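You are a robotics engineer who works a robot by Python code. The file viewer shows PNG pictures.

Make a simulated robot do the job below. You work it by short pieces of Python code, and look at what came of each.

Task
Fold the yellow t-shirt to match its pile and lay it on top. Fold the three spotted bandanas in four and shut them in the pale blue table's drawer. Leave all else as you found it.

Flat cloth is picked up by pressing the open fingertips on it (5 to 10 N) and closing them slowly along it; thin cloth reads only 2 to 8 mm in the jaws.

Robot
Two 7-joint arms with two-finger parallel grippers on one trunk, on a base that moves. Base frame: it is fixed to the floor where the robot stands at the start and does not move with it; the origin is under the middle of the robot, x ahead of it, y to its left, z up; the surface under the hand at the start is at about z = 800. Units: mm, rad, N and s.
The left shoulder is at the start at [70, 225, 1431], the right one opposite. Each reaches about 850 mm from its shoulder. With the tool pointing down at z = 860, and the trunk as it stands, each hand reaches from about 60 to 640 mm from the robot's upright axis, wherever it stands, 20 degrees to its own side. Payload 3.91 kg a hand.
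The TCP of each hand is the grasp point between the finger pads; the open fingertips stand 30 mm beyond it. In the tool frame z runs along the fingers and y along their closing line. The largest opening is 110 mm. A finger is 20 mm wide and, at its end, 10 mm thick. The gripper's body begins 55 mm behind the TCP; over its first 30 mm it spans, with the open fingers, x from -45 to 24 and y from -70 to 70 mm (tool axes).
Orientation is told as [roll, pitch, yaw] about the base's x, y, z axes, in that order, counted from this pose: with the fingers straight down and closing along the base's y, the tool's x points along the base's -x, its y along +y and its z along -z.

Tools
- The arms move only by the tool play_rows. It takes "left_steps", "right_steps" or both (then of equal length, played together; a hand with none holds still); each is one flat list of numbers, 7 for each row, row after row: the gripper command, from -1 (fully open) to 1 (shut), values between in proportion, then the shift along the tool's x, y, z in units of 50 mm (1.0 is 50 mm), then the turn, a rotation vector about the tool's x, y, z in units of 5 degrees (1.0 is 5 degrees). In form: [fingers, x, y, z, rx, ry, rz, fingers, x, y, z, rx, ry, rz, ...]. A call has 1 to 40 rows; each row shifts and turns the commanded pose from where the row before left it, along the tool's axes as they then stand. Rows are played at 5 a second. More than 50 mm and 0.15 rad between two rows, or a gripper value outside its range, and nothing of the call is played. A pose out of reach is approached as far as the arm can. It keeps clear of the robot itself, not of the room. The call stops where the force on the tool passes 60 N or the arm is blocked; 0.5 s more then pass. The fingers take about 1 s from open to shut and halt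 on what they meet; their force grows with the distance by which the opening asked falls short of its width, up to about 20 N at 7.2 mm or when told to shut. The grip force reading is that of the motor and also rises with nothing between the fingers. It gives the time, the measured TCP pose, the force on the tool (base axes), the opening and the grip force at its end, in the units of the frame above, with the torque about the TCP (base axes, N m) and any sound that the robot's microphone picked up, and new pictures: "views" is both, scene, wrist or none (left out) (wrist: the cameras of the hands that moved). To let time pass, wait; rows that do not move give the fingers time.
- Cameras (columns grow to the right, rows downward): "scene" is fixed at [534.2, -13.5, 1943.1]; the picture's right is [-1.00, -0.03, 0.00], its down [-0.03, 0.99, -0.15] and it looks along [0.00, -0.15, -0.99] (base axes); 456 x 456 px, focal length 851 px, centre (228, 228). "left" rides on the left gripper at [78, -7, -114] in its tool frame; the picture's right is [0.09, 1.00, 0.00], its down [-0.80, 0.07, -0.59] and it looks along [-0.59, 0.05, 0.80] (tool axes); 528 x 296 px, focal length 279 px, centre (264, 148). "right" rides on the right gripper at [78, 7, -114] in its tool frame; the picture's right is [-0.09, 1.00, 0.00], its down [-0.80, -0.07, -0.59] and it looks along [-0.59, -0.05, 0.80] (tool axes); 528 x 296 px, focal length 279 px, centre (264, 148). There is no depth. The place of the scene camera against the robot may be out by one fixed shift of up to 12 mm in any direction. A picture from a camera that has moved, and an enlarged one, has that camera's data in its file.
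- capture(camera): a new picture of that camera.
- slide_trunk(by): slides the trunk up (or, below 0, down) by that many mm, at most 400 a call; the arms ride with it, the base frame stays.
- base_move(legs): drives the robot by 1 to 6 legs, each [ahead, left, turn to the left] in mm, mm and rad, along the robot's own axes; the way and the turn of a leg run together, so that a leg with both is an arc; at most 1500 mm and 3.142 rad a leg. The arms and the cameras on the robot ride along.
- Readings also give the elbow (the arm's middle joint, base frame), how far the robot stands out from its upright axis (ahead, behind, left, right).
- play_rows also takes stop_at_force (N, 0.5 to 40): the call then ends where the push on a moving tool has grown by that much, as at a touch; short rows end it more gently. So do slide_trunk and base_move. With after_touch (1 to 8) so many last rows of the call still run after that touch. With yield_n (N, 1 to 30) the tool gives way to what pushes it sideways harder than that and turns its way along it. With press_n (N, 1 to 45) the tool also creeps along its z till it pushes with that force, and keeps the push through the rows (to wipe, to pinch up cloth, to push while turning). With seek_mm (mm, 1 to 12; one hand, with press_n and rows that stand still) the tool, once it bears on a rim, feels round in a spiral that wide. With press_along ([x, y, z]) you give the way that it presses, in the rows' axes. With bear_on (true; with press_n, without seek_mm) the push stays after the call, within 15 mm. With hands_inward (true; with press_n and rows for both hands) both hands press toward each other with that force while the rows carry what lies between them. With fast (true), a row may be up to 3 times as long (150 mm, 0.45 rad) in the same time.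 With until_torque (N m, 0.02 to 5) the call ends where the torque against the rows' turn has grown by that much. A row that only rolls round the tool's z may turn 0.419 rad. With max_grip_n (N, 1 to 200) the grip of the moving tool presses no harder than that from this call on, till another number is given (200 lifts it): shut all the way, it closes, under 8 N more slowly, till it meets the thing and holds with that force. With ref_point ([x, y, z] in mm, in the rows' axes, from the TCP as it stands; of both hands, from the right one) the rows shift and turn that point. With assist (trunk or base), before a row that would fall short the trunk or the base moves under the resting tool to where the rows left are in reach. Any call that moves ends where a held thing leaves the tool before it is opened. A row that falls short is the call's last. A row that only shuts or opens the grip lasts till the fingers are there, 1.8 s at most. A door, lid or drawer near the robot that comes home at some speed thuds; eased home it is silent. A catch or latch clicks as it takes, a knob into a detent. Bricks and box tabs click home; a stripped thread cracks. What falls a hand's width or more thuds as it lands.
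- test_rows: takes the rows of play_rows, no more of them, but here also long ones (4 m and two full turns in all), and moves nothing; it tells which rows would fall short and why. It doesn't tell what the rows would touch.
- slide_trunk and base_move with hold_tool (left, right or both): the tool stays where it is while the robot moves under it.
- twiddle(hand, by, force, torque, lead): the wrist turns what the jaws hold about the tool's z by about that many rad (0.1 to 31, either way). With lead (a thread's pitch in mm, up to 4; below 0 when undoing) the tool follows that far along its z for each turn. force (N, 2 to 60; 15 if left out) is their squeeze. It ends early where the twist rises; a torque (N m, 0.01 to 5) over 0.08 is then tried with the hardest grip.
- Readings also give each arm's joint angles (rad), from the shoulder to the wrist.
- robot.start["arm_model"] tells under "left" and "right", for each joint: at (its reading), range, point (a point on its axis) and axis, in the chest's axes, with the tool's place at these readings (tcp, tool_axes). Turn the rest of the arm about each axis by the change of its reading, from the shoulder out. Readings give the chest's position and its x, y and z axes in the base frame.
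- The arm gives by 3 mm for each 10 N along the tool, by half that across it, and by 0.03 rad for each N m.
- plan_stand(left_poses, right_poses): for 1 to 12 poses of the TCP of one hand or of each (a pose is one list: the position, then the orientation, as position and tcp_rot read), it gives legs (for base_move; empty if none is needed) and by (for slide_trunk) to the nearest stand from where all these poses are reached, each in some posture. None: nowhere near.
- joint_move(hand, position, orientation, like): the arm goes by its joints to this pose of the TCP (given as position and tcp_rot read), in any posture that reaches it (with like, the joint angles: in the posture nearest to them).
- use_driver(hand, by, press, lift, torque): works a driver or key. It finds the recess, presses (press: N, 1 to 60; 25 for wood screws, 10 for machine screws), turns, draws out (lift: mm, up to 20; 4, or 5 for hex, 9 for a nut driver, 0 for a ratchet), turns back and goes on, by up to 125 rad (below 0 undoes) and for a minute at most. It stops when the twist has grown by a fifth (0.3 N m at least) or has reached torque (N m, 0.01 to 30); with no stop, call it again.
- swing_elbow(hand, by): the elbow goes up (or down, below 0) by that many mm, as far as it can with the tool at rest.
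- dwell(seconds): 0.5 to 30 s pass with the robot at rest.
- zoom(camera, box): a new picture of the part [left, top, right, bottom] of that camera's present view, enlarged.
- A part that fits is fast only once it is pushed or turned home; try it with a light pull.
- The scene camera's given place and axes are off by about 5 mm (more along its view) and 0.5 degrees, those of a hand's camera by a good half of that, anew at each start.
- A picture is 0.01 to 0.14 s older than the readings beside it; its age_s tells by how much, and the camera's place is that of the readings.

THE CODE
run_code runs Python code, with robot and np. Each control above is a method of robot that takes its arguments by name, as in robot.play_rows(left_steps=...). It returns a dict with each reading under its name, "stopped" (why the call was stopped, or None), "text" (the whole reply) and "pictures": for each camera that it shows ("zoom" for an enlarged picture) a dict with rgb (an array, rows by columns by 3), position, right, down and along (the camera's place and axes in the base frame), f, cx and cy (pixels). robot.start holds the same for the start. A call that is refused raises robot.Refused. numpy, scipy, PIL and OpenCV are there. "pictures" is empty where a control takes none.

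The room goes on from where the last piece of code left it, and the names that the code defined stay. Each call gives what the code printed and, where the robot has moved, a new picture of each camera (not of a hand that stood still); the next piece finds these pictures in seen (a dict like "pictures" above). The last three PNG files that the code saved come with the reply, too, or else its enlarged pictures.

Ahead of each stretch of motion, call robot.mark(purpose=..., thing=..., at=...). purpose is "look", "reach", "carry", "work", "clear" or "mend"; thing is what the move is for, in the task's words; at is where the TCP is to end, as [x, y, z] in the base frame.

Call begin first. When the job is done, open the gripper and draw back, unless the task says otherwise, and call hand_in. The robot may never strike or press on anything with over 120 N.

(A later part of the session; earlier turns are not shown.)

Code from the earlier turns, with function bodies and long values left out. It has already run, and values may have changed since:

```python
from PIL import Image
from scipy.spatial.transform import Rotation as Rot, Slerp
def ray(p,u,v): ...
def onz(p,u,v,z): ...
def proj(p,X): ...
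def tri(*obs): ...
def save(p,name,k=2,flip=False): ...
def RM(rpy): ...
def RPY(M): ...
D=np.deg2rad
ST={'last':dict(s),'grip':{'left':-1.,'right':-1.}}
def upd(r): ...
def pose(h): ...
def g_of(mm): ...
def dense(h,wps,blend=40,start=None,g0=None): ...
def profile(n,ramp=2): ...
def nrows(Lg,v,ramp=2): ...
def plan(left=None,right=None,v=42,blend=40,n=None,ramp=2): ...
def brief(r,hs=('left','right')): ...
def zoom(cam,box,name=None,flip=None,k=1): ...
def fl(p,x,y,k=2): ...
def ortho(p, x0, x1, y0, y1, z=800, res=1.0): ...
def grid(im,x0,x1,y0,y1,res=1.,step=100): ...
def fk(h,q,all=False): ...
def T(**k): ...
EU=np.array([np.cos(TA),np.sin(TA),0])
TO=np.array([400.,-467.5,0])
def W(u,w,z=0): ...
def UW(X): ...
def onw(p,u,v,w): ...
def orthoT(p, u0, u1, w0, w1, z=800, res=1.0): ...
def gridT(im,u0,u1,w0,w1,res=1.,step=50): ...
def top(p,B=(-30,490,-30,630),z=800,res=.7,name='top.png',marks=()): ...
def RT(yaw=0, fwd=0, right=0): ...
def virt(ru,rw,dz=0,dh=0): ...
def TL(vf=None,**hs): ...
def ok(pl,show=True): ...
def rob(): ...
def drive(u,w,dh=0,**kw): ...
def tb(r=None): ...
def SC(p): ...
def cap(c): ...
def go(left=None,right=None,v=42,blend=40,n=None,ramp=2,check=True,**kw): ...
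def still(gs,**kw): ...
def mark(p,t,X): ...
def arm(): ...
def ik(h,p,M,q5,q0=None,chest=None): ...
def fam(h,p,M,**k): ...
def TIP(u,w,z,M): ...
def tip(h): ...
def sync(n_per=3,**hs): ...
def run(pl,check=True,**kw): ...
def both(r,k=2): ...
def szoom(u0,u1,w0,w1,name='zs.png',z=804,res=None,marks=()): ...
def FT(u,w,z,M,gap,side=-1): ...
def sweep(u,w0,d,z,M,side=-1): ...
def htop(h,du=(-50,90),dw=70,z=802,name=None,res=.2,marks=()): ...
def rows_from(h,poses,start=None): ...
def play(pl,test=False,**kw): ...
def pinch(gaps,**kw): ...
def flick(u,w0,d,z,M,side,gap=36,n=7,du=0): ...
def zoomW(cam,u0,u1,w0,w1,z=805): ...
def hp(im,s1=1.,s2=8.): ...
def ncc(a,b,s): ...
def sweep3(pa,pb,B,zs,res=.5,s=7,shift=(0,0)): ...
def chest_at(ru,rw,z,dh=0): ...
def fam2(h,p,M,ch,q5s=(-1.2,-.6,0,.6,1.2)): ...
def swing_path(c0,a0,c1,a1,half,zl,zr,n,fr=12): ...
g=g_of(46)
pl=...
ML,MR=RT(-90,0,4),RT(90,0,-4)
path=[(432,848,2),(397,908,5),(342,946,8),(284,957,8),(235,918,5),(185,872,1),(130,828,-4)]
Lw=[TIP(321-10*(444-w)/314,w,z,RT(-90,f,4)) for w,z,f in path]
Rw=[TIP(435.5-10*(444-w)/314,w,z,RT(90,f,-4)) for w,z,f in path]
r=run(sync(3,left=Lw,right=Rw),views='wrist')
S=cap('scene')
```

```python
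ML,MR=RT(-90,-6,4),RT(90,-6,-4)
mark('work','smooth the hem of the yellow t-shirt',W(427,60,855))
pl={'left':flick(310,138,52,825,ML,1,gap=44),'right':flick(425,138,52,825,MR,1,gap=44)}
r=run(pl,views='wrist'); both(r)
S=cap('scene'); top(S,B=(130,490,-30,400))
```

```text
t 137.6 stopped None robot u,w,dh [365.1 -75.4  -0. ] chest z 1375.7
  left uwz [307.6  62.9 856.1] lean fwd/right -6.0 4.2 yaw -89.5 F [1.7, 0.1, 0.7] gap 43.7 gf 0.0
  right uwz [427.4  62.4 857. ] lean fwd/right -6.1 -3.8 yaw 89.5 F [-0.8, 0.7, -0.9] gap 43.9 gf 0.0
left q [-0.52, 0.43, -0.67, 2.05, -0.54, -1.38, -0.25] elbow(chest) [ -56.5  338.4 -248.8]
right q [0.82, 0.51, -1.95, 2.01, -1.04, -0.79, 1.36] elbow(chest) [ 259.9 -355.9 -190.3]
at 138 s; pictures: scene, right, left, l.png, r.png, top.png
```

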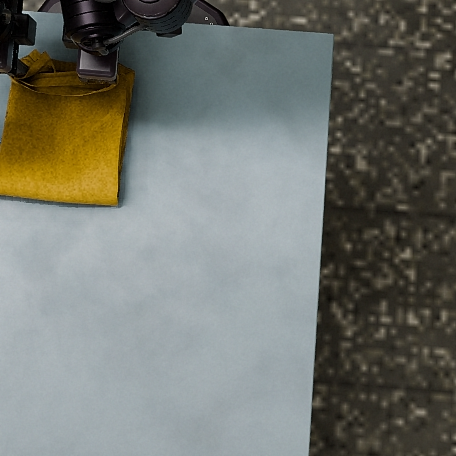

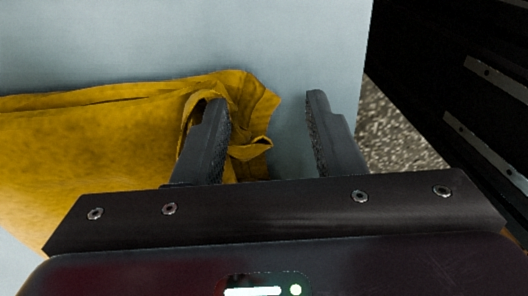

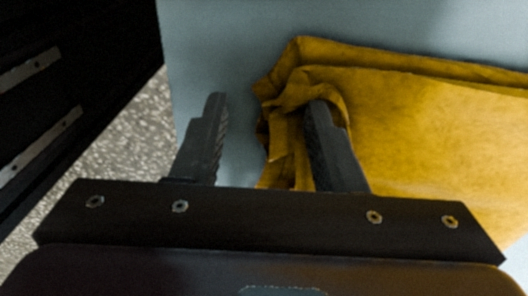

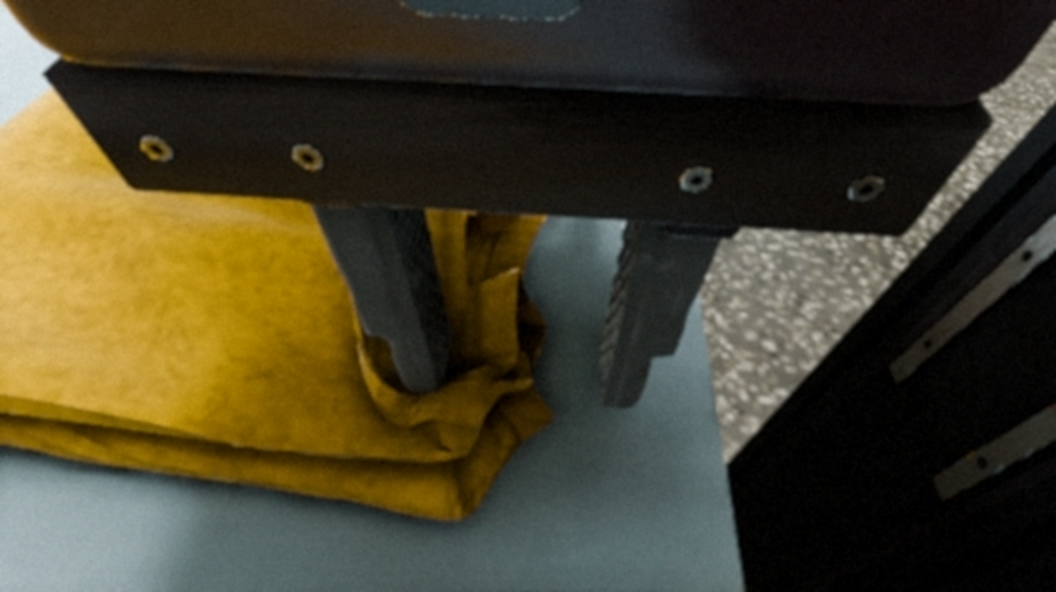

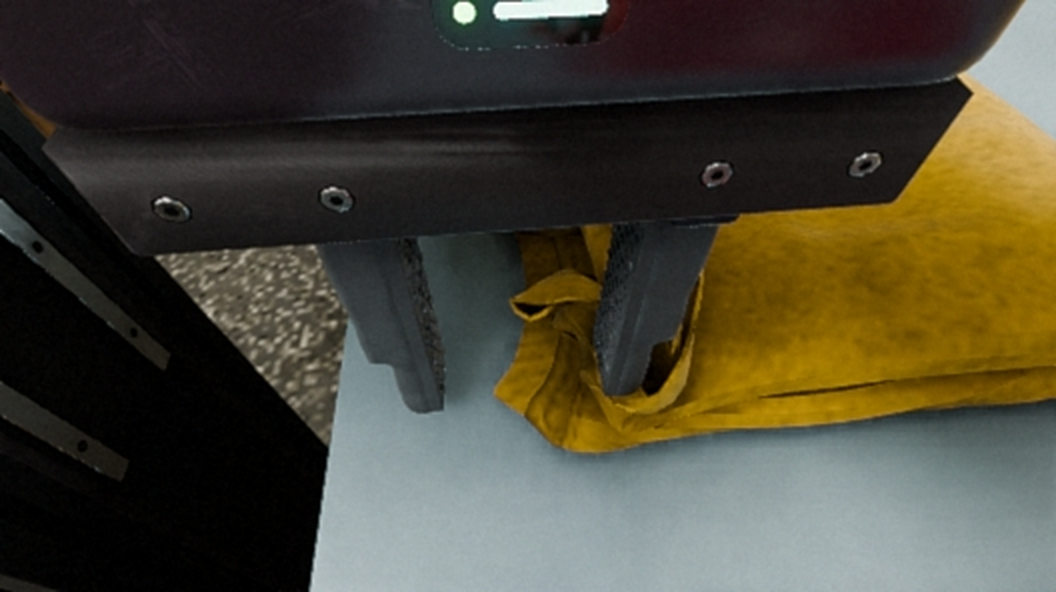

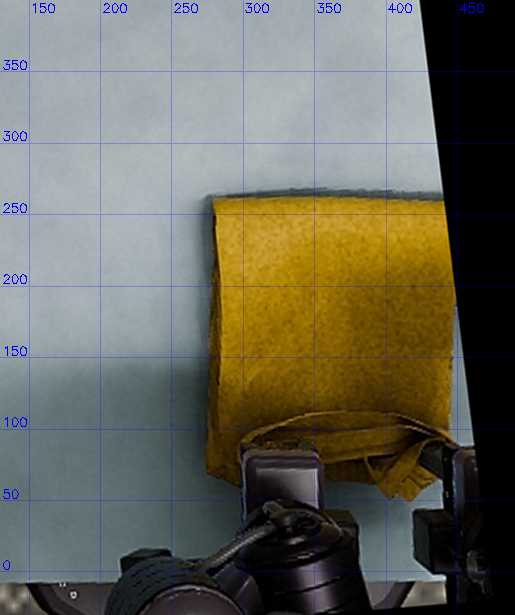

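```python
mark('clear','hem of the yellow t-shirt',W(425,115,890))
r=go(left=[FT(310,82,858,ML,44,1),FT(308,140,872,ML,44,1)],right=[FT(425,82,858,MR,44,1),FT(425,140,872,MR,44,1)],v=18,blend=15,views='wrist'); arm()
zl=zoom('left',[130,0,400,160],'zl.png',k=2); zr=zoom('right',[130,0,400,160],'zr.png',k=2)
```

```text
t 139.7 stopped None robot u,w,dh [365.1 -75.4  -0. ] chest z 1375.5
  left uwz [307.  116.1 904.8] lean fwd/right -6.2 3.8 yaw -89.5 F [2.0, 1.0, 0.5] gap 43.7 gf 0.0
  right uwz [427.9 116.9 904.5] lean fwd/right -6.2 -4.2 yaw 89.5 F [-0.3, -0.8, 0.2] gap 43.9 gf 0.1
left q [-0.59, 0.14, -0.43, 2.14, -0.62, -1.62, -0.5] elbow(chest) [ -83.4  259.1 -257.7]
right q [0.95, 0.54, -1.83, 2.09, -1.23, -0.64, 1.46] elbow(chest) [ 281.  -363.3 -158.9]
at 140 s; pictures: scene, right, left, zl.png, zr.png
```

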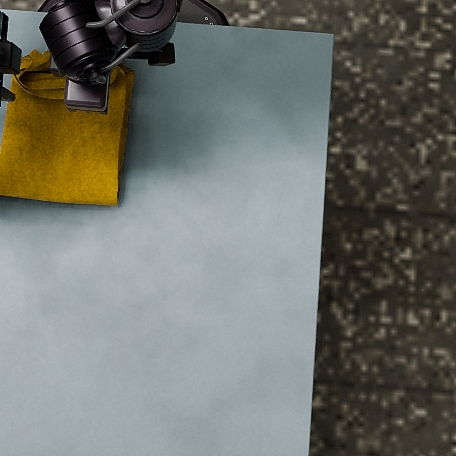

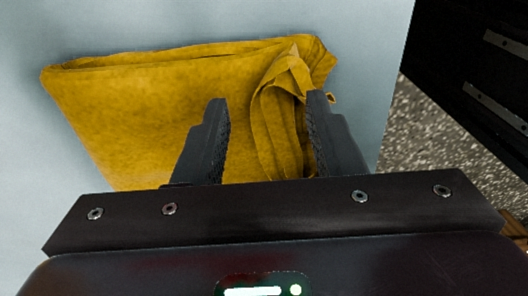

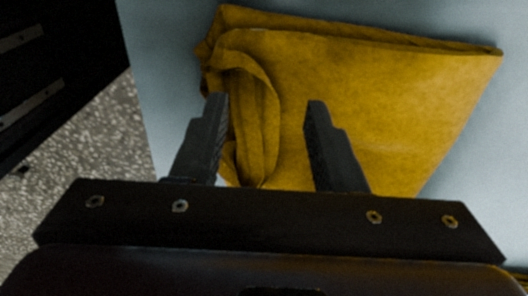

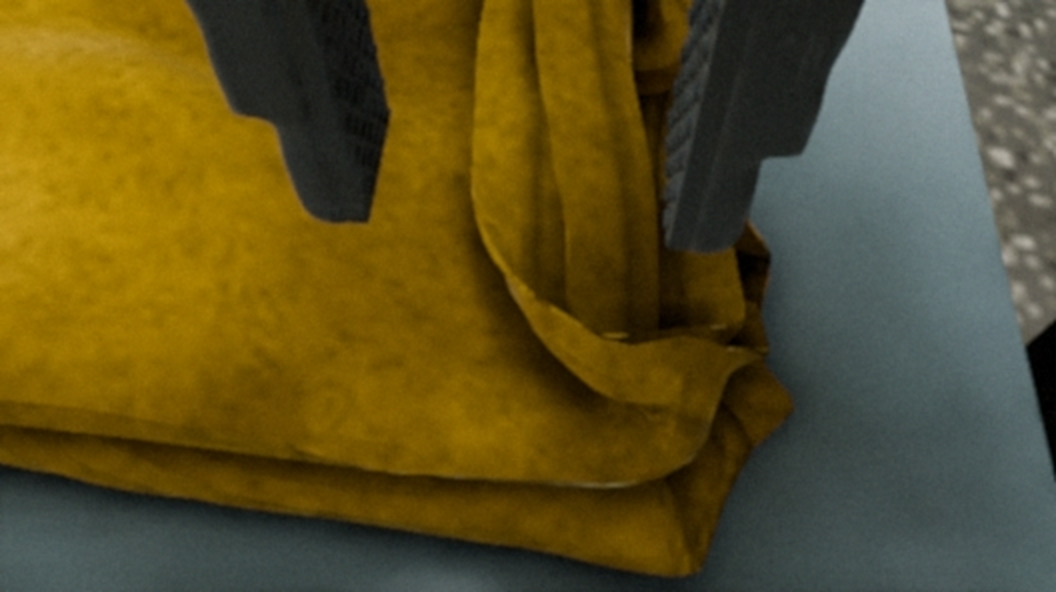

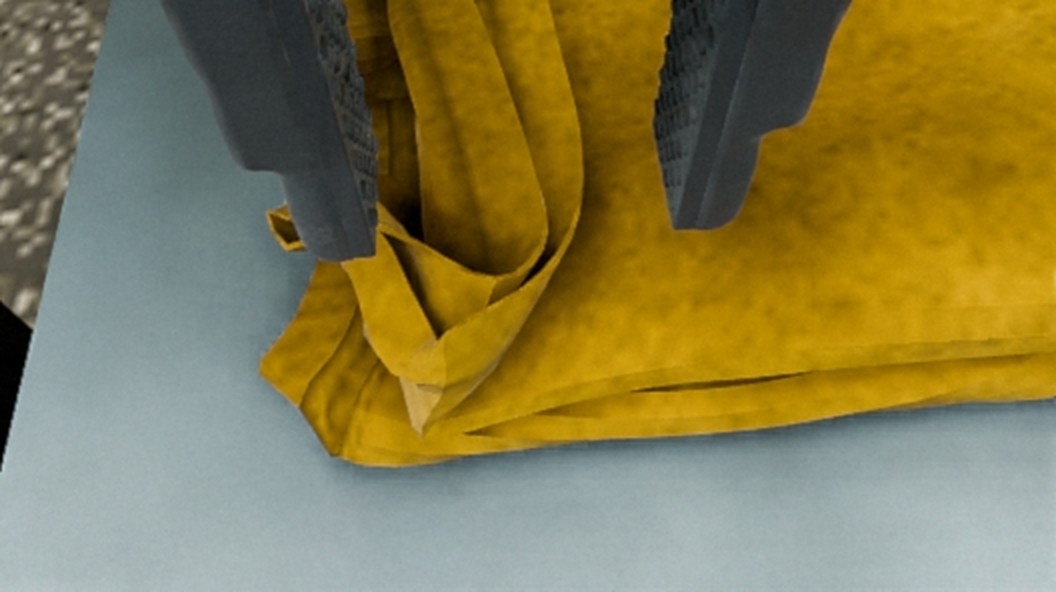

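```python
ML,MR=RT(-90,-7,10),RT(90,-7,-10)
mark('work','smooth the hem of the yellow t-shirt',W(412,40,850))
def wl(u,M): return [FT(u,138,840,M,60,1),FT(u,134,819,M,60,1),FT(u,62,818,M,60,1)]
pl=plan(left=wl(328,ML),right=wl(410,MR),v=16,blend=10)
if ok(pl):
    r=run(pl,views='wrist'); both(r)
    S=cap('scene'); top(S,B=(130,490,-30,400))
```

```text
11 rows: every row is in reach
t 142.4 stopped None robot u,w,dh [365.1 -75.4  -0. ] chest z 1375.5
  left uwz [322.3  30.9 852.1] lean fwd/right -6.9 10.0 yaw -88.9 F [2.0, 2.4, 0.2] gap 59.5 gf 0.0
  right uwz [415.   30.8 851.6] lean fwd/right -7.1 -10.1 yaw 88.5 F [0.6, 1.9, 0.2] gap 60.0 gf 0.2
left q [-0.6, 0.47, -0.72, 2.06, -0.38, -1.25, -0.36] elbow(chest) [ -72.9  350.5 -233.6]
right q [0.74, 0.59, -1.99, 2.05, -0.78, -0.83, 1.14] elbow(chest) [ 237.4 -377.2 -196.2]
at 143 s; pictures: scene, right, left, l.png, r.png, top.png
```

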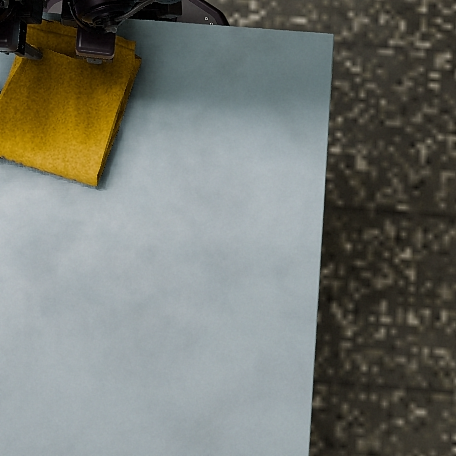

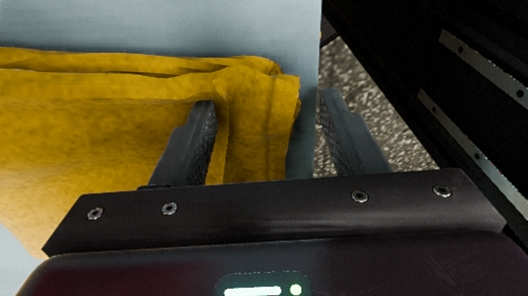

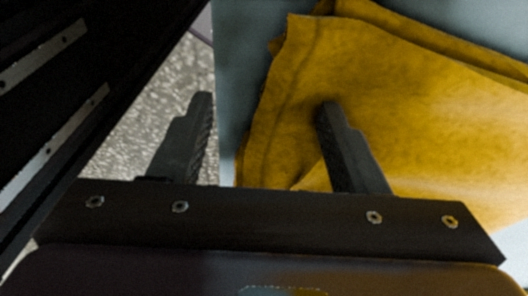

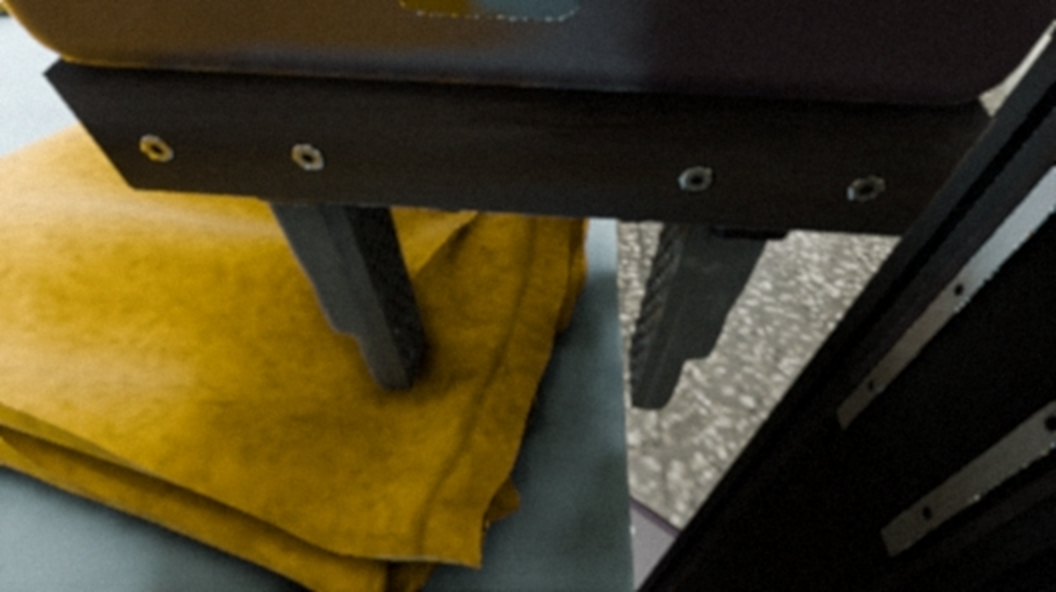

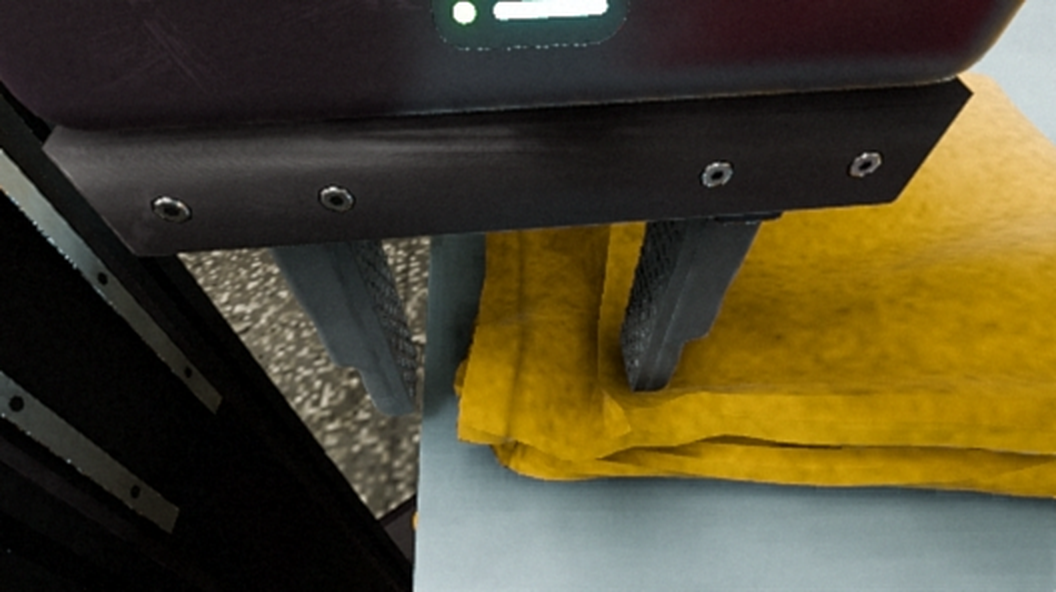

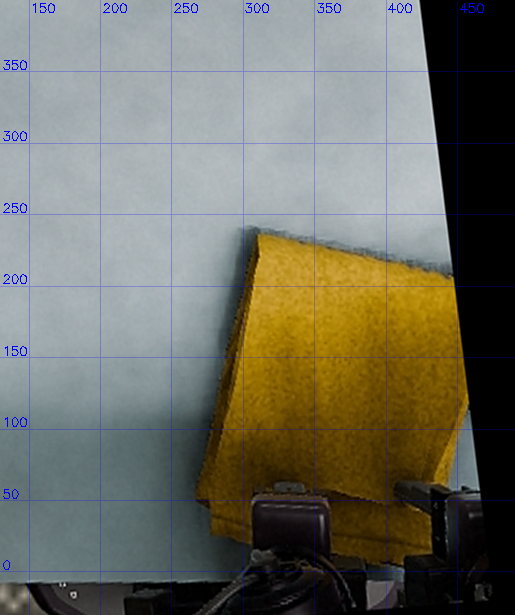

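```python
Ma=RT(-101); g=g_of(90)
mark('reach','yellow t-shirt',W(377,145,845))
r=go(left=[FT(328,62,850,ML,60,1),TIP(370,135,855,Ma)+(g,),TIP(377,145,818,Ma)+(g,)],right=[FT(412,62,852,MR,60,1),TIP(540,40,930,RT(90,15,-4))+(g_of(60),)],v=26,blend=20); arm()
r=still({'left':[g]*7},press_n=5,bear_on=True,views='wrist'); both(r)
S=cap('scene'); top(S,B=(130,490,-30,400))
```

```text
t 148.0 stopped None robot u,w,dh [365.1 -75.4  -0. ] chest z 1375.2
  left uwz [377.3 145.2 848.1] lean fwd/right 0.0 -0.1 yaw -101.0 F [0.7, 0.3, 0.3] gap 88.6 gf 0.1
  right uwz [541.   32.5 959.4] lean fwd/right 15.0 -4.5 yaw 91.4 F [-0.3, -1.6, 0.2] gap 59.8 gf 0.1
left q [-0.16, 0.26, -0.9, 1.81, -0.44, -1.5, -0.39] elbow(chest) [  33.7  288.7 -292.5]
right q [0.39, 1.08, -2.35, 2.51, 1.38, -0.98, -1.0] elbow(chest) [ 113.9 -480.8 -147.5]
t 149.7 stopped None robot u,w,dh [365.1 -75.4  -0. ] chest z 1375.3
  left uwz [377.4 144.8 841.1] lean fwd/right 0.0 -0.1 yaw -100.9 F [1.2, 0.0, 2.6] gap 88.6 gf 0.1
  right uwz [541.2  32.2 959.3] lean fwd/right 15.0 -4.4 yaw 91.4 F [-0.5, -0.7, -0.5] gap 59.8 gf 0.0
at 150 s; pictures: scene, right, left, l.png, top.png
```

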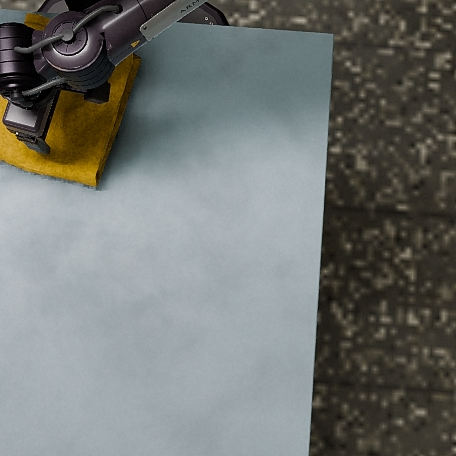

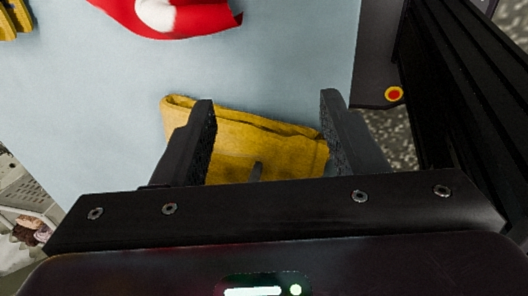

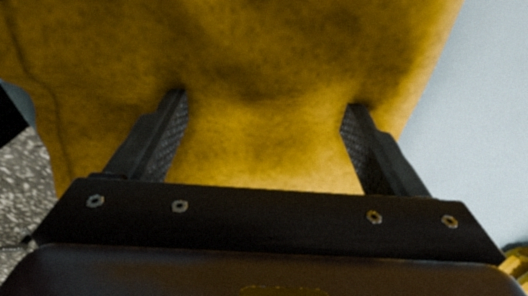

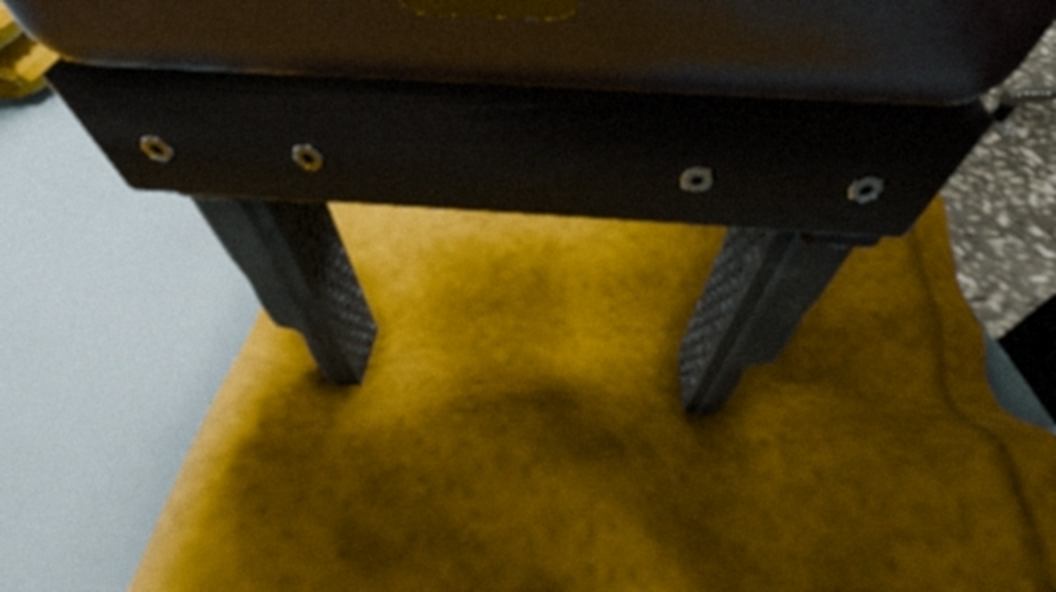

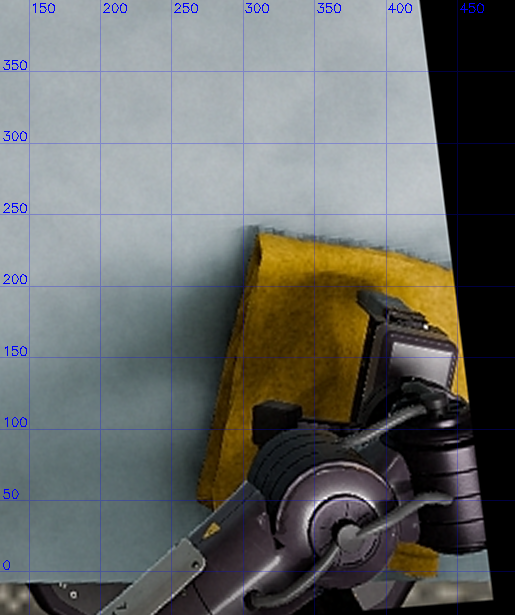

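```python
ST['off']['left']=0
z=tip('left')[2]
mark('work','slide the folded yellow t-shirt to the edge',W(345,74,841))
pl=plan(left=[TIP(345,74,z,RT(-90))],v=14)
r=run(pl,press_n=5,views='wrist'); ST['off']['left']=1.7
S=cap('scene'); top(S,B=(130,490,-30,400)); both(r)
```

```text
t 151.8 stopped None robot u,w,dh [365.1 -75.4  -0. ] chest z 1375.3
  left uwz [344.6  74.5 839.6] lean fwd/right 0.2 0.2 yaw -90.1 F [1.8, 3.0, 4.6] gap 88.3 gf 0.1
  right uwz [541.   32.2 959.4] lean fwd/right 15.0 -4.4 yaw 91.4 F [-0.2, -0.9, -0.4] gap 59.8 gf 0.0
left q [-0.18, 0.49, -1.12, 1.94, -0.25, -1.41, -0.14] elbow(chest) [  29.4  352.2 -270.6]
right q [0.39, 1.08, -2.35, 2.51, 1.38, -0.98, -1.0] elbow(chest) [ 114.3 -481.3 -147.8]
at 152 s; pictures: scene, left, top.png, l.png
```

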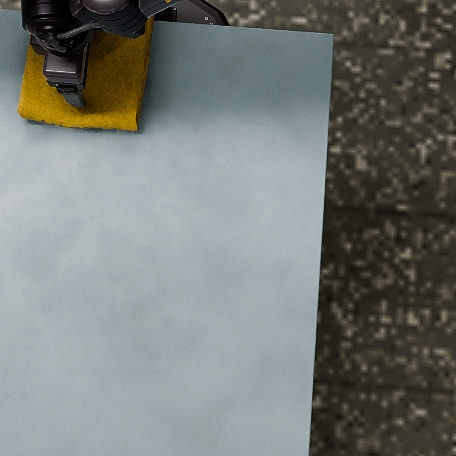

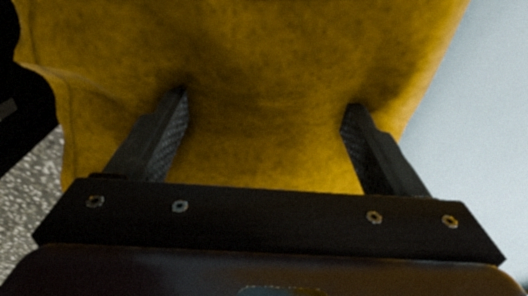

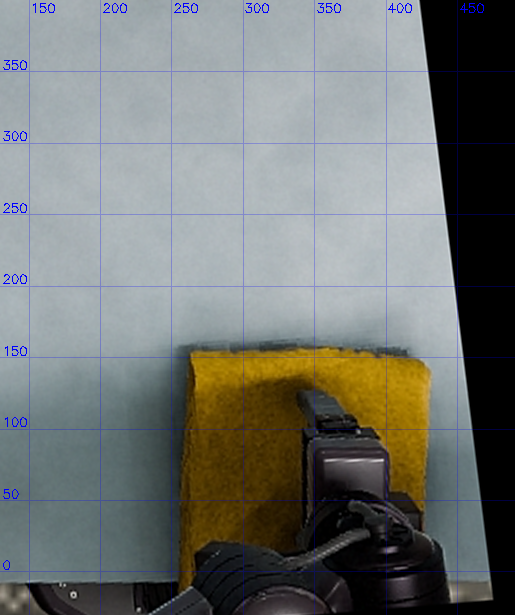

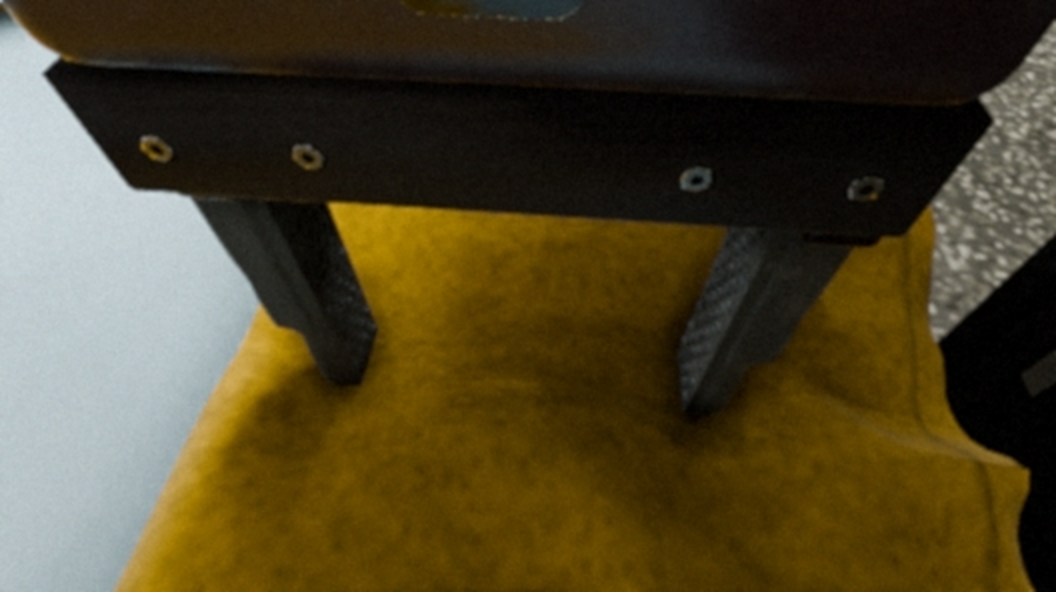

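```python
mark('clear','yellow t-shirt',W(270,60,940))
r=go(left=[(W(344,74,875),RT(-90)),(W(270,55,940),RT(-90,15,4),g_of(70))],v=30,blend=20); arm()
mark('reach','open end of the folded yellow t-shirt',W(400,-110,810))
r=drive(344,-470,hold_tool='both'); arm()
A={c:cap(c) for c in ('left','right','scene')}
top(A['scene'],B=(130,490,-30,400)); save(A['left'],'l.png',2,True); save(A['right'],'r.png',2,True)
```

```text
t 154.1 stopped None robot u,w,dh [365.  -75.4  -0. ] chest z 1375.9
  left uwz [269.6  54.5 940.5] lean fwd/right 14.7 4.2 yaw -91.3 F [0.8, 0.5, -0.4] gap 69.1 gf 0.0
  right uwz [540.6  32.4 959.3] lean fwd/right 15.0 -4.4 yaw 91.4 F [0.1, -1.2, -0.9] gap 59.8 gf 0.2
left q [0.74, 0.81, -2.1, 2.41, -0.39, -1.42, 0.75] elbow(chest) [ 209.7  430.1 -168.8]
right q [0.39, 1.08, -2.35, 2.51, 1.38, -0.98, -0.99] elbow(chest) [ 113.8 -481.8 -148.5]
t 155.4 stopped None robot u,w,dh [367.5 -82.8  -0.4] chest z 1375.2
  left uwz [269.9  56.2 939.7] lean fwd/right 14.7 4.2 yaw -91.3 F [0.8, -0.6, -0.1] gap 69.1 gf 0.0
  right uwz [540.8  33.6 958.7] lean fwd/right 15.0 -4.2 yaw 91.3 F [1.7, -2.1, -1.1] gap 59.8 gf 0.1
   cut short: leg 1
left q [0.7, 0.84, -2.03, 2.41, -0.38, -1.4, 0.68] elbow(chest) [ 197.8  437.8 -169. ]
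right q [0.63, 1.01, -2.56, 2.51, 1.39, -1.04, -0.88] elbow(chest) [ 153.  -473.1 -145.7]
at 155 s; pictures: scene, left, top.png, l.png, r.png
```

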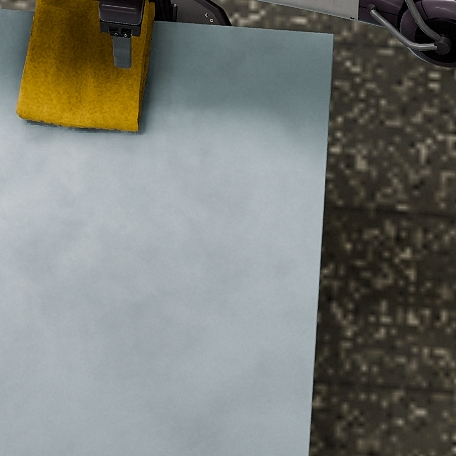

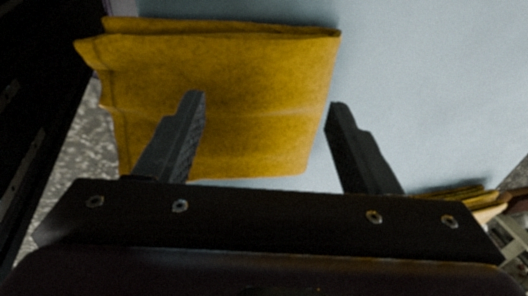

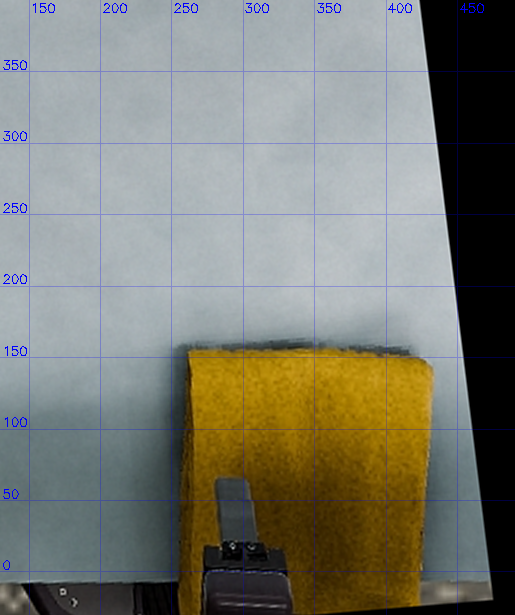

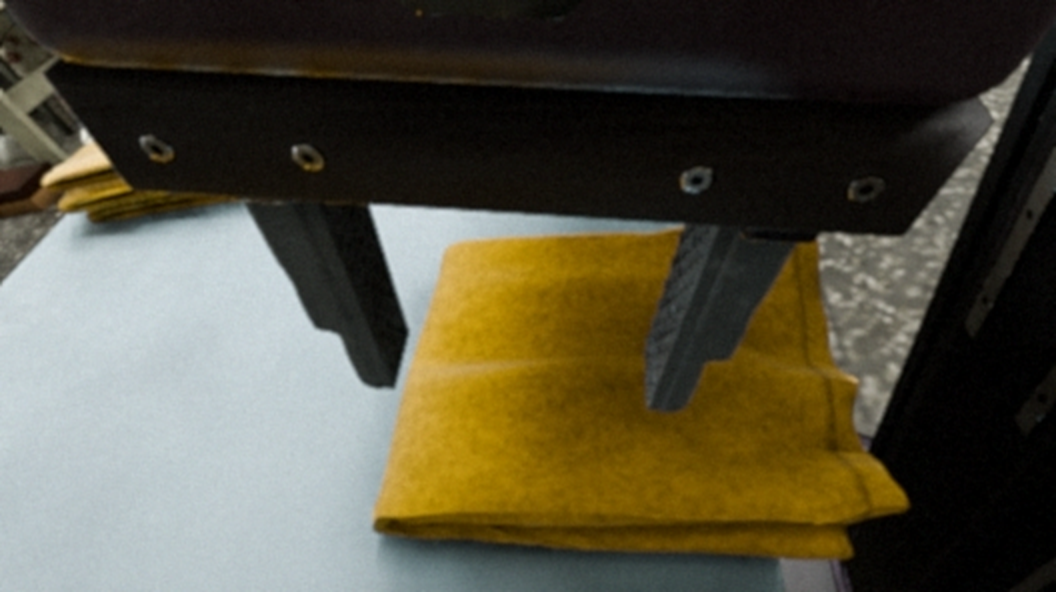

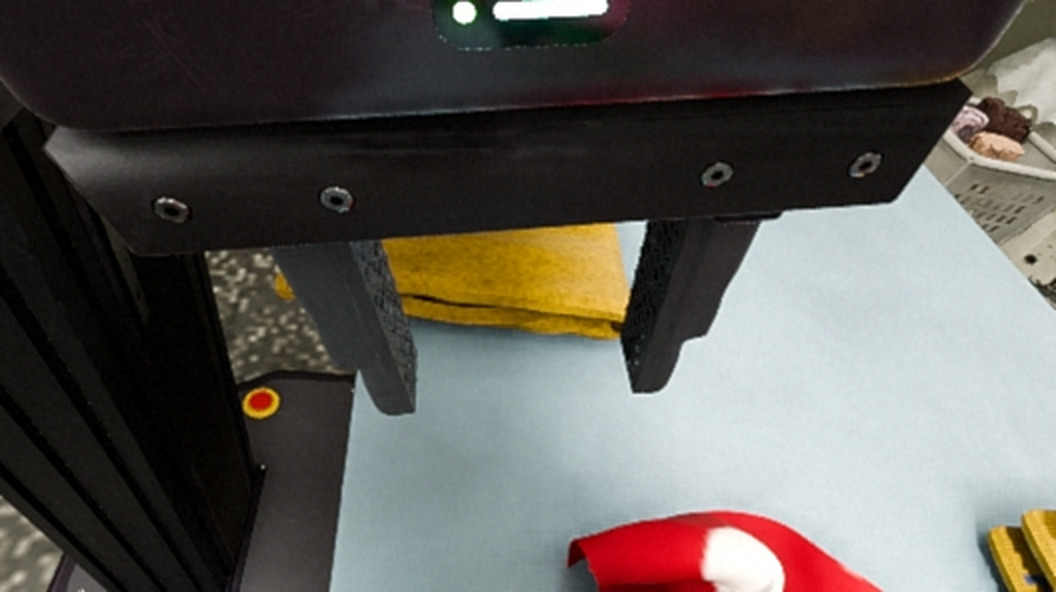

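```python
r=drive(342,-470); arm()
def RH(h,fwd,conv=8):
    """closing line in the upright plane along w; camera outward; fingers lean fwd from straight down; converge inward"""
    sg=1 if h=='left' else -1
    M=RT(-90*sg,fwd); return Rot.from_rotvec(M[:,1]*D(conv)*np.sign(np.cross(M[:,1],M[:,2])@EU)*sg).as_matrix()@M
def jpath(h,q1,n=9):
    l=ST['last']; C=np.array(l['chest axes']).T; q0=np.array(l[h+'_joint angles'])
    for t in np.linspace(0,1,n):
        p,M,js=fk(h,q0*(1-t)+np.array(q1)*t,True); print('    tip',UW(C@(p+30*M[:,2])+l['chest position']),'elbow',UW(C@js[3]+l['chest position']))
Q={}
for h,u in (('left',285),('right',398)):
    p,M=TIP(u,-95,815,RH(h,84)); print(h,UW(p),UW(TO+M[:,2])*100)
    for q5 in (-.6,-.3,0,.3,.6):
        q,e,o=ik(h,p,M,q5,q0=[-.2,.1,0,1.,q5,.6,-1.4]); print('  ',np.round(q,2).tolist(),round(e,1),o)
        Q[h,q5]=q
```

```text
t 159.3 stopped None robot u,w,dh [ 337.6 -468.5    0.2] chest z 1376.0
  left uwz [ 244.8 -327.9  940.2] lean fwd/right 14.8 4.2 yaw -90.9 F [0.6, -0.4, 0.7] gap 69.1 gf 0.1
  right uwz [ 516.  -348.7  958.8] lean fwd/right 14.9 -4.5 yaw 91.8 F [-1.0, 1.0, -1.5] gap 59.8 gf 0.0
left q [0.78, 0.83, -2.18, 2.41, -0.07, -1.4, 0.47] elbow(chest) [ 210.8  435.2 -161. ]
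right q [0.63, 1.02, -2.57, 2.51, 1.36, -1.04, -0.86] elbow(chest) [ 154.2 -474.6 -143.7]
left [ 280.8 -124.5  818.1] [ 13.9  98.5 -10.4]
   [-0.49, -0.38, 0.21, 1.17, -0.6, 0.65, -2.25] 0.0 True
   [-0.53, -0.26, -0.02, 1.21, -0.3, 0.71, -2.02] 0.0 True
   [-0.52, -0.15, -0.22, 1.23, 0.0, 0.72, -1.8] 0.0 True
   [-0.48, -0.05, -0.41, 1.21, 0.3, 0.71, -1.57] 0.0 True
   [-0.4, 0.04, -0.63, 1.17, 0.6, 0.65, -1.34] 0.0 True
right [ 402.2 -124.5  818.1] [-13.9  98.5 -10.4]
   [-0.5, -0.37, 0.21, 1.18, -0.6, 0.64, -2.24] 0.0 True
   [-0.53, -0.25, -0.01, 1.22, -0.3, 0.7, -2.01] 0.0 True
   [-0.52, -0.14, -0.21, 1.24, 0.0, 0.72, -1.78] 0.0 True
   [-0.48, -0.04, -0.41, 1.22, 0.3, 0.7, -1.56] 0.0 True
   [-0.41, 0.05, -0.62, 1.18, 0.6, 0.64, -1.33] 0.0 True
at 159 s; pictures: scene, right, left
```

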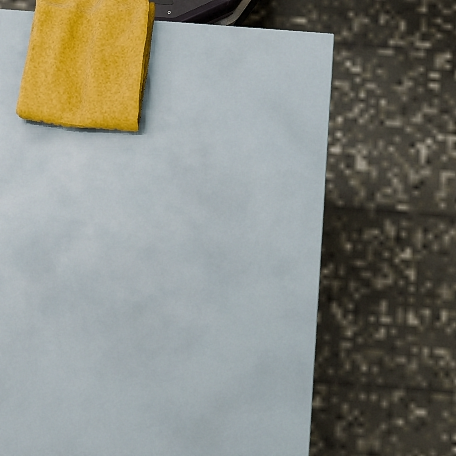

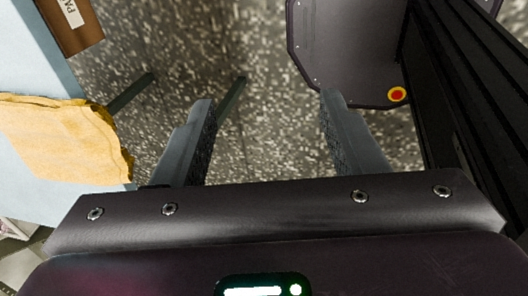

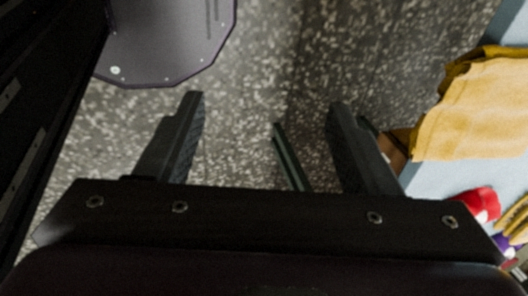

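```python
PG={}
for h,u in (('left',275),('right',408)):
    p,M=TIP(u,-115,818,RH(h,84)); q,e,o=ik(h,p,M,.7,q0=Q[h,.6]); PG[h]=(p,M,q); print(h,np.round(q,2).tolist(),e,o); jpath(h,q)
```

```text
left [-0.43, 0.1, -0.7, 1.2, 0.7, 0.63, -1.26] 1.893222183908934e-13 True
    tip [ 246.5 -323.4  912. ] elbow [ -97.1 -259.3 1214.5]
    tip [ 333.8 -303.7  892.8] elbow [ -75.3 -271.1 1181.2]
    tip [ 413.9 -268.   893.5] elbow [ -52.2 -291.  1150.4]
    tip [ 471.4 -216.2  905.8] elbow [ -28.1 -318.  1124. ]
    tip [ 494.4 -155.1  917.2] elbow [  -3.4 -351.  1103.5]
    tip [478.  -98.4 915.8] elbow [  21.6 -388.6 1089.9]
    tip [426.9 -63.7 895.5] elbow [  46.6 -429.1 1084.1]
    tip [353.5 -66.7 859.3] elbow [  71.6 -470.7 1086.4]
    tip [ 275. -115.  818.] elbow [  96.3 -511.9 1096.9]
right [-0.43, 0.11, -0.69, 1.21, 0.7, 0.63, -1.25] 4.681703363139597e-13 True
    tip [ 512.9 -344.   930.5] elbow [ 812.2 -314.8 1232.8]
    tip [ 440.5 -284.3  918.9] elbow [ 789.6 -317.7 1197.8]
    tip [ 373.1 -230.   925.1] elbow [ 764.  -329.3 1165.1]
    tip [ 322.5 -179.7  939. ] elbow [ 736.1 -348.7 1136.7]
    tip [ 295.3 -133.5  948.9] elbow [ 706.6 -374.7 1114. ]
    tip [293.7 -95.  944.7] elbow [ 676.2 -405.8 1098.3]
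    tip [315.9 -72.  920.2] elbow [ 645.3 -440.2 1090.2]
    tip [356.7 -75.1 875.5] elbow [ 614.5 -476.2 1090.2]
    tip [ 408. -115.  818.] elbow [ 584.  -512.2 1098.1]
at 159 s; pictures: none, as the robot has not moved
```

```python
g=g_of(70)
for mid in ((-230,860,45),(-200,900,45),(-260,830,35)):
    pl=plan(left=[TIP(250,mid[0],mid[1],RH('left',mid[2],6)),PG['left'][:2]+(g,)],right=[TIP(450,mid[0],mid[1],RH('right',mid[2],6)),PG['right'][:2]+(g,)],v=36,blend=80)
    if ok(pl): break
```

```text
14 rows: left hand would fall short: row 13 (row 13: joint 3, 6 at its end (1 is at the shoulder); short by 10.0 mm and 0.07 rad; another posture of the arm reaches the last pose)
    14 rows: left hand would fall short: row 13 (row 13: joint 3, 6 at its end (1 is at the shoulder); short by 11.0 mm and 0.07 rad; another posture of the arm reaches the last pose)
    14 rows: left hand would fall short: row 13 (row 13: joint 3, 6 at its end (1 is at the shoulder); short by 10.0 mm and 0.07 rad; another posture of the arm reaches the last pose)
at 159 s; pictures: scene
```

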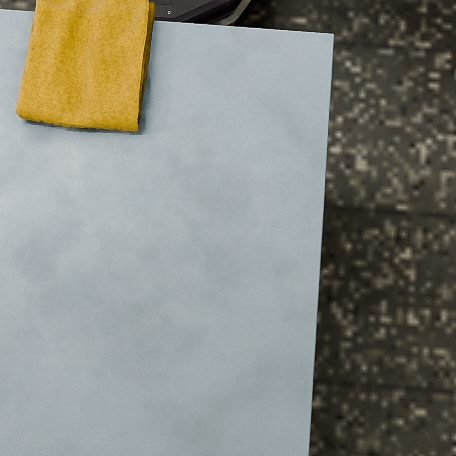

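```python
def jpts(h,q1,n=13):
    l=ST['last']; C=np.array(l['chest axes']).T; q0=np.array(l[h+'_joint angles']); out=[]
    for t in np.linspace(0,1,n):
        p,M,js=fk(h,q0*(1-t)+np.array(q1)*t,True); out.append(UW(C@(p+30*M[:,2])+l['chest position']))
    return np.array(out)
for h,sg in (('left',-1),('right',1)):
  for du,w,z,f in ((130,-170,840,70),(170,-170,840,70),(150,-200,850,55),(110,-150,830,80)):
    p,M=TIP(341+sg*du,w,z,RH(h,f)); q,e,o=ik(h,p,M,.5,q0=Q[h,.6]); P=jpts(h,q)
    print(h,du,w,z,f,np.round(q,2).tolist(),o,'min lateral',(sg*(P[:,0]-341)).min().round(),'max w',P[:,1].max().round(),'z',P[:,2].min().round(),P[:,2].max().round())
```

```text
left 130 -170 840 70 [-0.76, 0.31, -0.54, 1.68, 0.5, 0.34, -1.36] True min lateral -136.0 max w -129.0 z 840.0 946.0
left 170 -170 840 70 [-0.78, 0.39, -0.49, 1.7, 0.5, 0.34, -1.27] True min lateral -115.0 max w -129.0 z 840.0 936.0
left 150 -200 850 55 [-0.88, 0.47, -0.53, 1.94, 0.5, -0.02, -1.31] True min lateral -102.0 max w -175.0 z 850.0 946.0
left 110 -150 830 80 [-0.64, 0.18, -0.53, 1.44, 0.5, 0.59, -1.38] True min lateral -156.0 max w -94.0 z 830.0 944.0
right 130 -170 840 70 [-0.77, 0.32, -0.53, 1.68, 0.5, 0.34, -1.34] True min lateral -39.0 max w -131.0 z 840.0 959.0
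right 170 -170 840 70 [-0.79, 0.4, -0.49, 1.7, 0.5, 0.34, -1.25] True min lateral -18.0 max w -130.0 z 840.0 952.0
right 150 -200 850 55 [-0.89, 0.48, -0.53, 1.94, 0.5, -0.02, -1.29] True min lateral -13.0 max w -175.0 z 850.0 950.0
right 110 -150 830 80 [-0.65, 0.19, -0.52, 1.45, 0.5, 0.59, -1.36] True min lateral -55.0 max w -99.0 z 830.0 964.0
at 159 s; pictures: none, as the robot has not moved
```

```python
for du,w,z,f,lean in ((190,-170,840,15,0),(220,-170,850,25,0),(200,-200,800,20,0),(200,-170,850,20,15),(200,-170,850,20,-15)):
    Lm=TIP(341-du,w,z,RT(-90,f,lean)); Rm=TIP(341+du-40,w,z+20,RT(90,f,-lean))
    pl=plan(left=[Lm,PG['left'][:2]+(g,)],right=[Rm,PG['right'][:2]+(g,)],v=40,blend=80)
    print(du,w,z,f,lean); ok(pl)
```

```text
190 -170 840 15 0
    17 rows: every row is in reach
220 -170 850 25 0
    16 rows: every row is in reach
200 -200 800 20 0
    17 rows: every row is in reach
200 -170 850 20 15
    17 rows: every row is in reach
200 -170 850 20 -15
    17 rows: left hand would fall short: row 16 (row 16: joint 3, 6 at its end (1 is at the shoulder); short by 3.0 mm and 0.035 rad; another posture of the arm reaches the last pose) || right hand would fall short: row 10, 11, 12, 13, 14, 15, 16 (row 10: joint 3, 5 at its end (1 is at the shoulder); short by 9.0 mm and 0.105 rad; another posture of the arm reaches the last pose)
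at 159 s; pictures: scene
```

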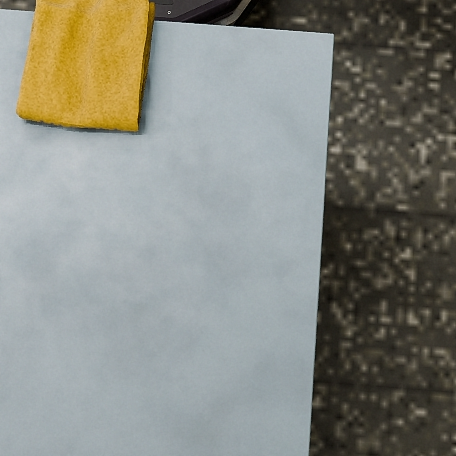

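```python
Lm=TIP(341-190,-175,845,RT(-90,18,8)); Rm=TIP(341+150,-175,865,RT(90,18,-8))
pl=plan(left=[Lm,PG['left'][:2]+(g,)],right=[Rm,PG['right'][:2]+(g,)],v=40,blend=80)
mark('reach','open end of the folded yellow t-shirt',PG['right'][0])
r=run(pl,views='wrist')
A=r['pictures']
for h,a in (('left',90),('right',-90)):
    im=Image.fromarray(A[h]['rgb']).resize((1056,592),Image.LANCZOS).rotate(a,expand=True); im.save(h[0]+'.png')
```

```text
t 164.2 stopped None robot u,w,dh [ 337.6 -468.5    0.2] chest z 1376.1
  left uwz [ 271.2 -143.5  821.3] lean fwd/right 83.8 52.7 yaw -98.0 F [0.8, -2.7, -0.8] gap 69.1 gf 0.1
  right uwz [ 413.5 -144.6  821. ] lean fwd/right 83.9 -53.5 yaw 98.1 F [-4.3, -0.3, -1.5] gap 69.8 gf 0.1
left q [0.04, 0.23, -1.68, 0.92, 1.46, -0.05, -0.67] elbow(chest) [  77.4  273.2 -296. ]
right q [0.03, 0.24, -1.67, 0.93, 1.46, -0.03, -0.67] elbow(chest) [  75.2 -278.5 -296. ]
at 164 s; pictures: scene, right, left, l.png, r.png
```

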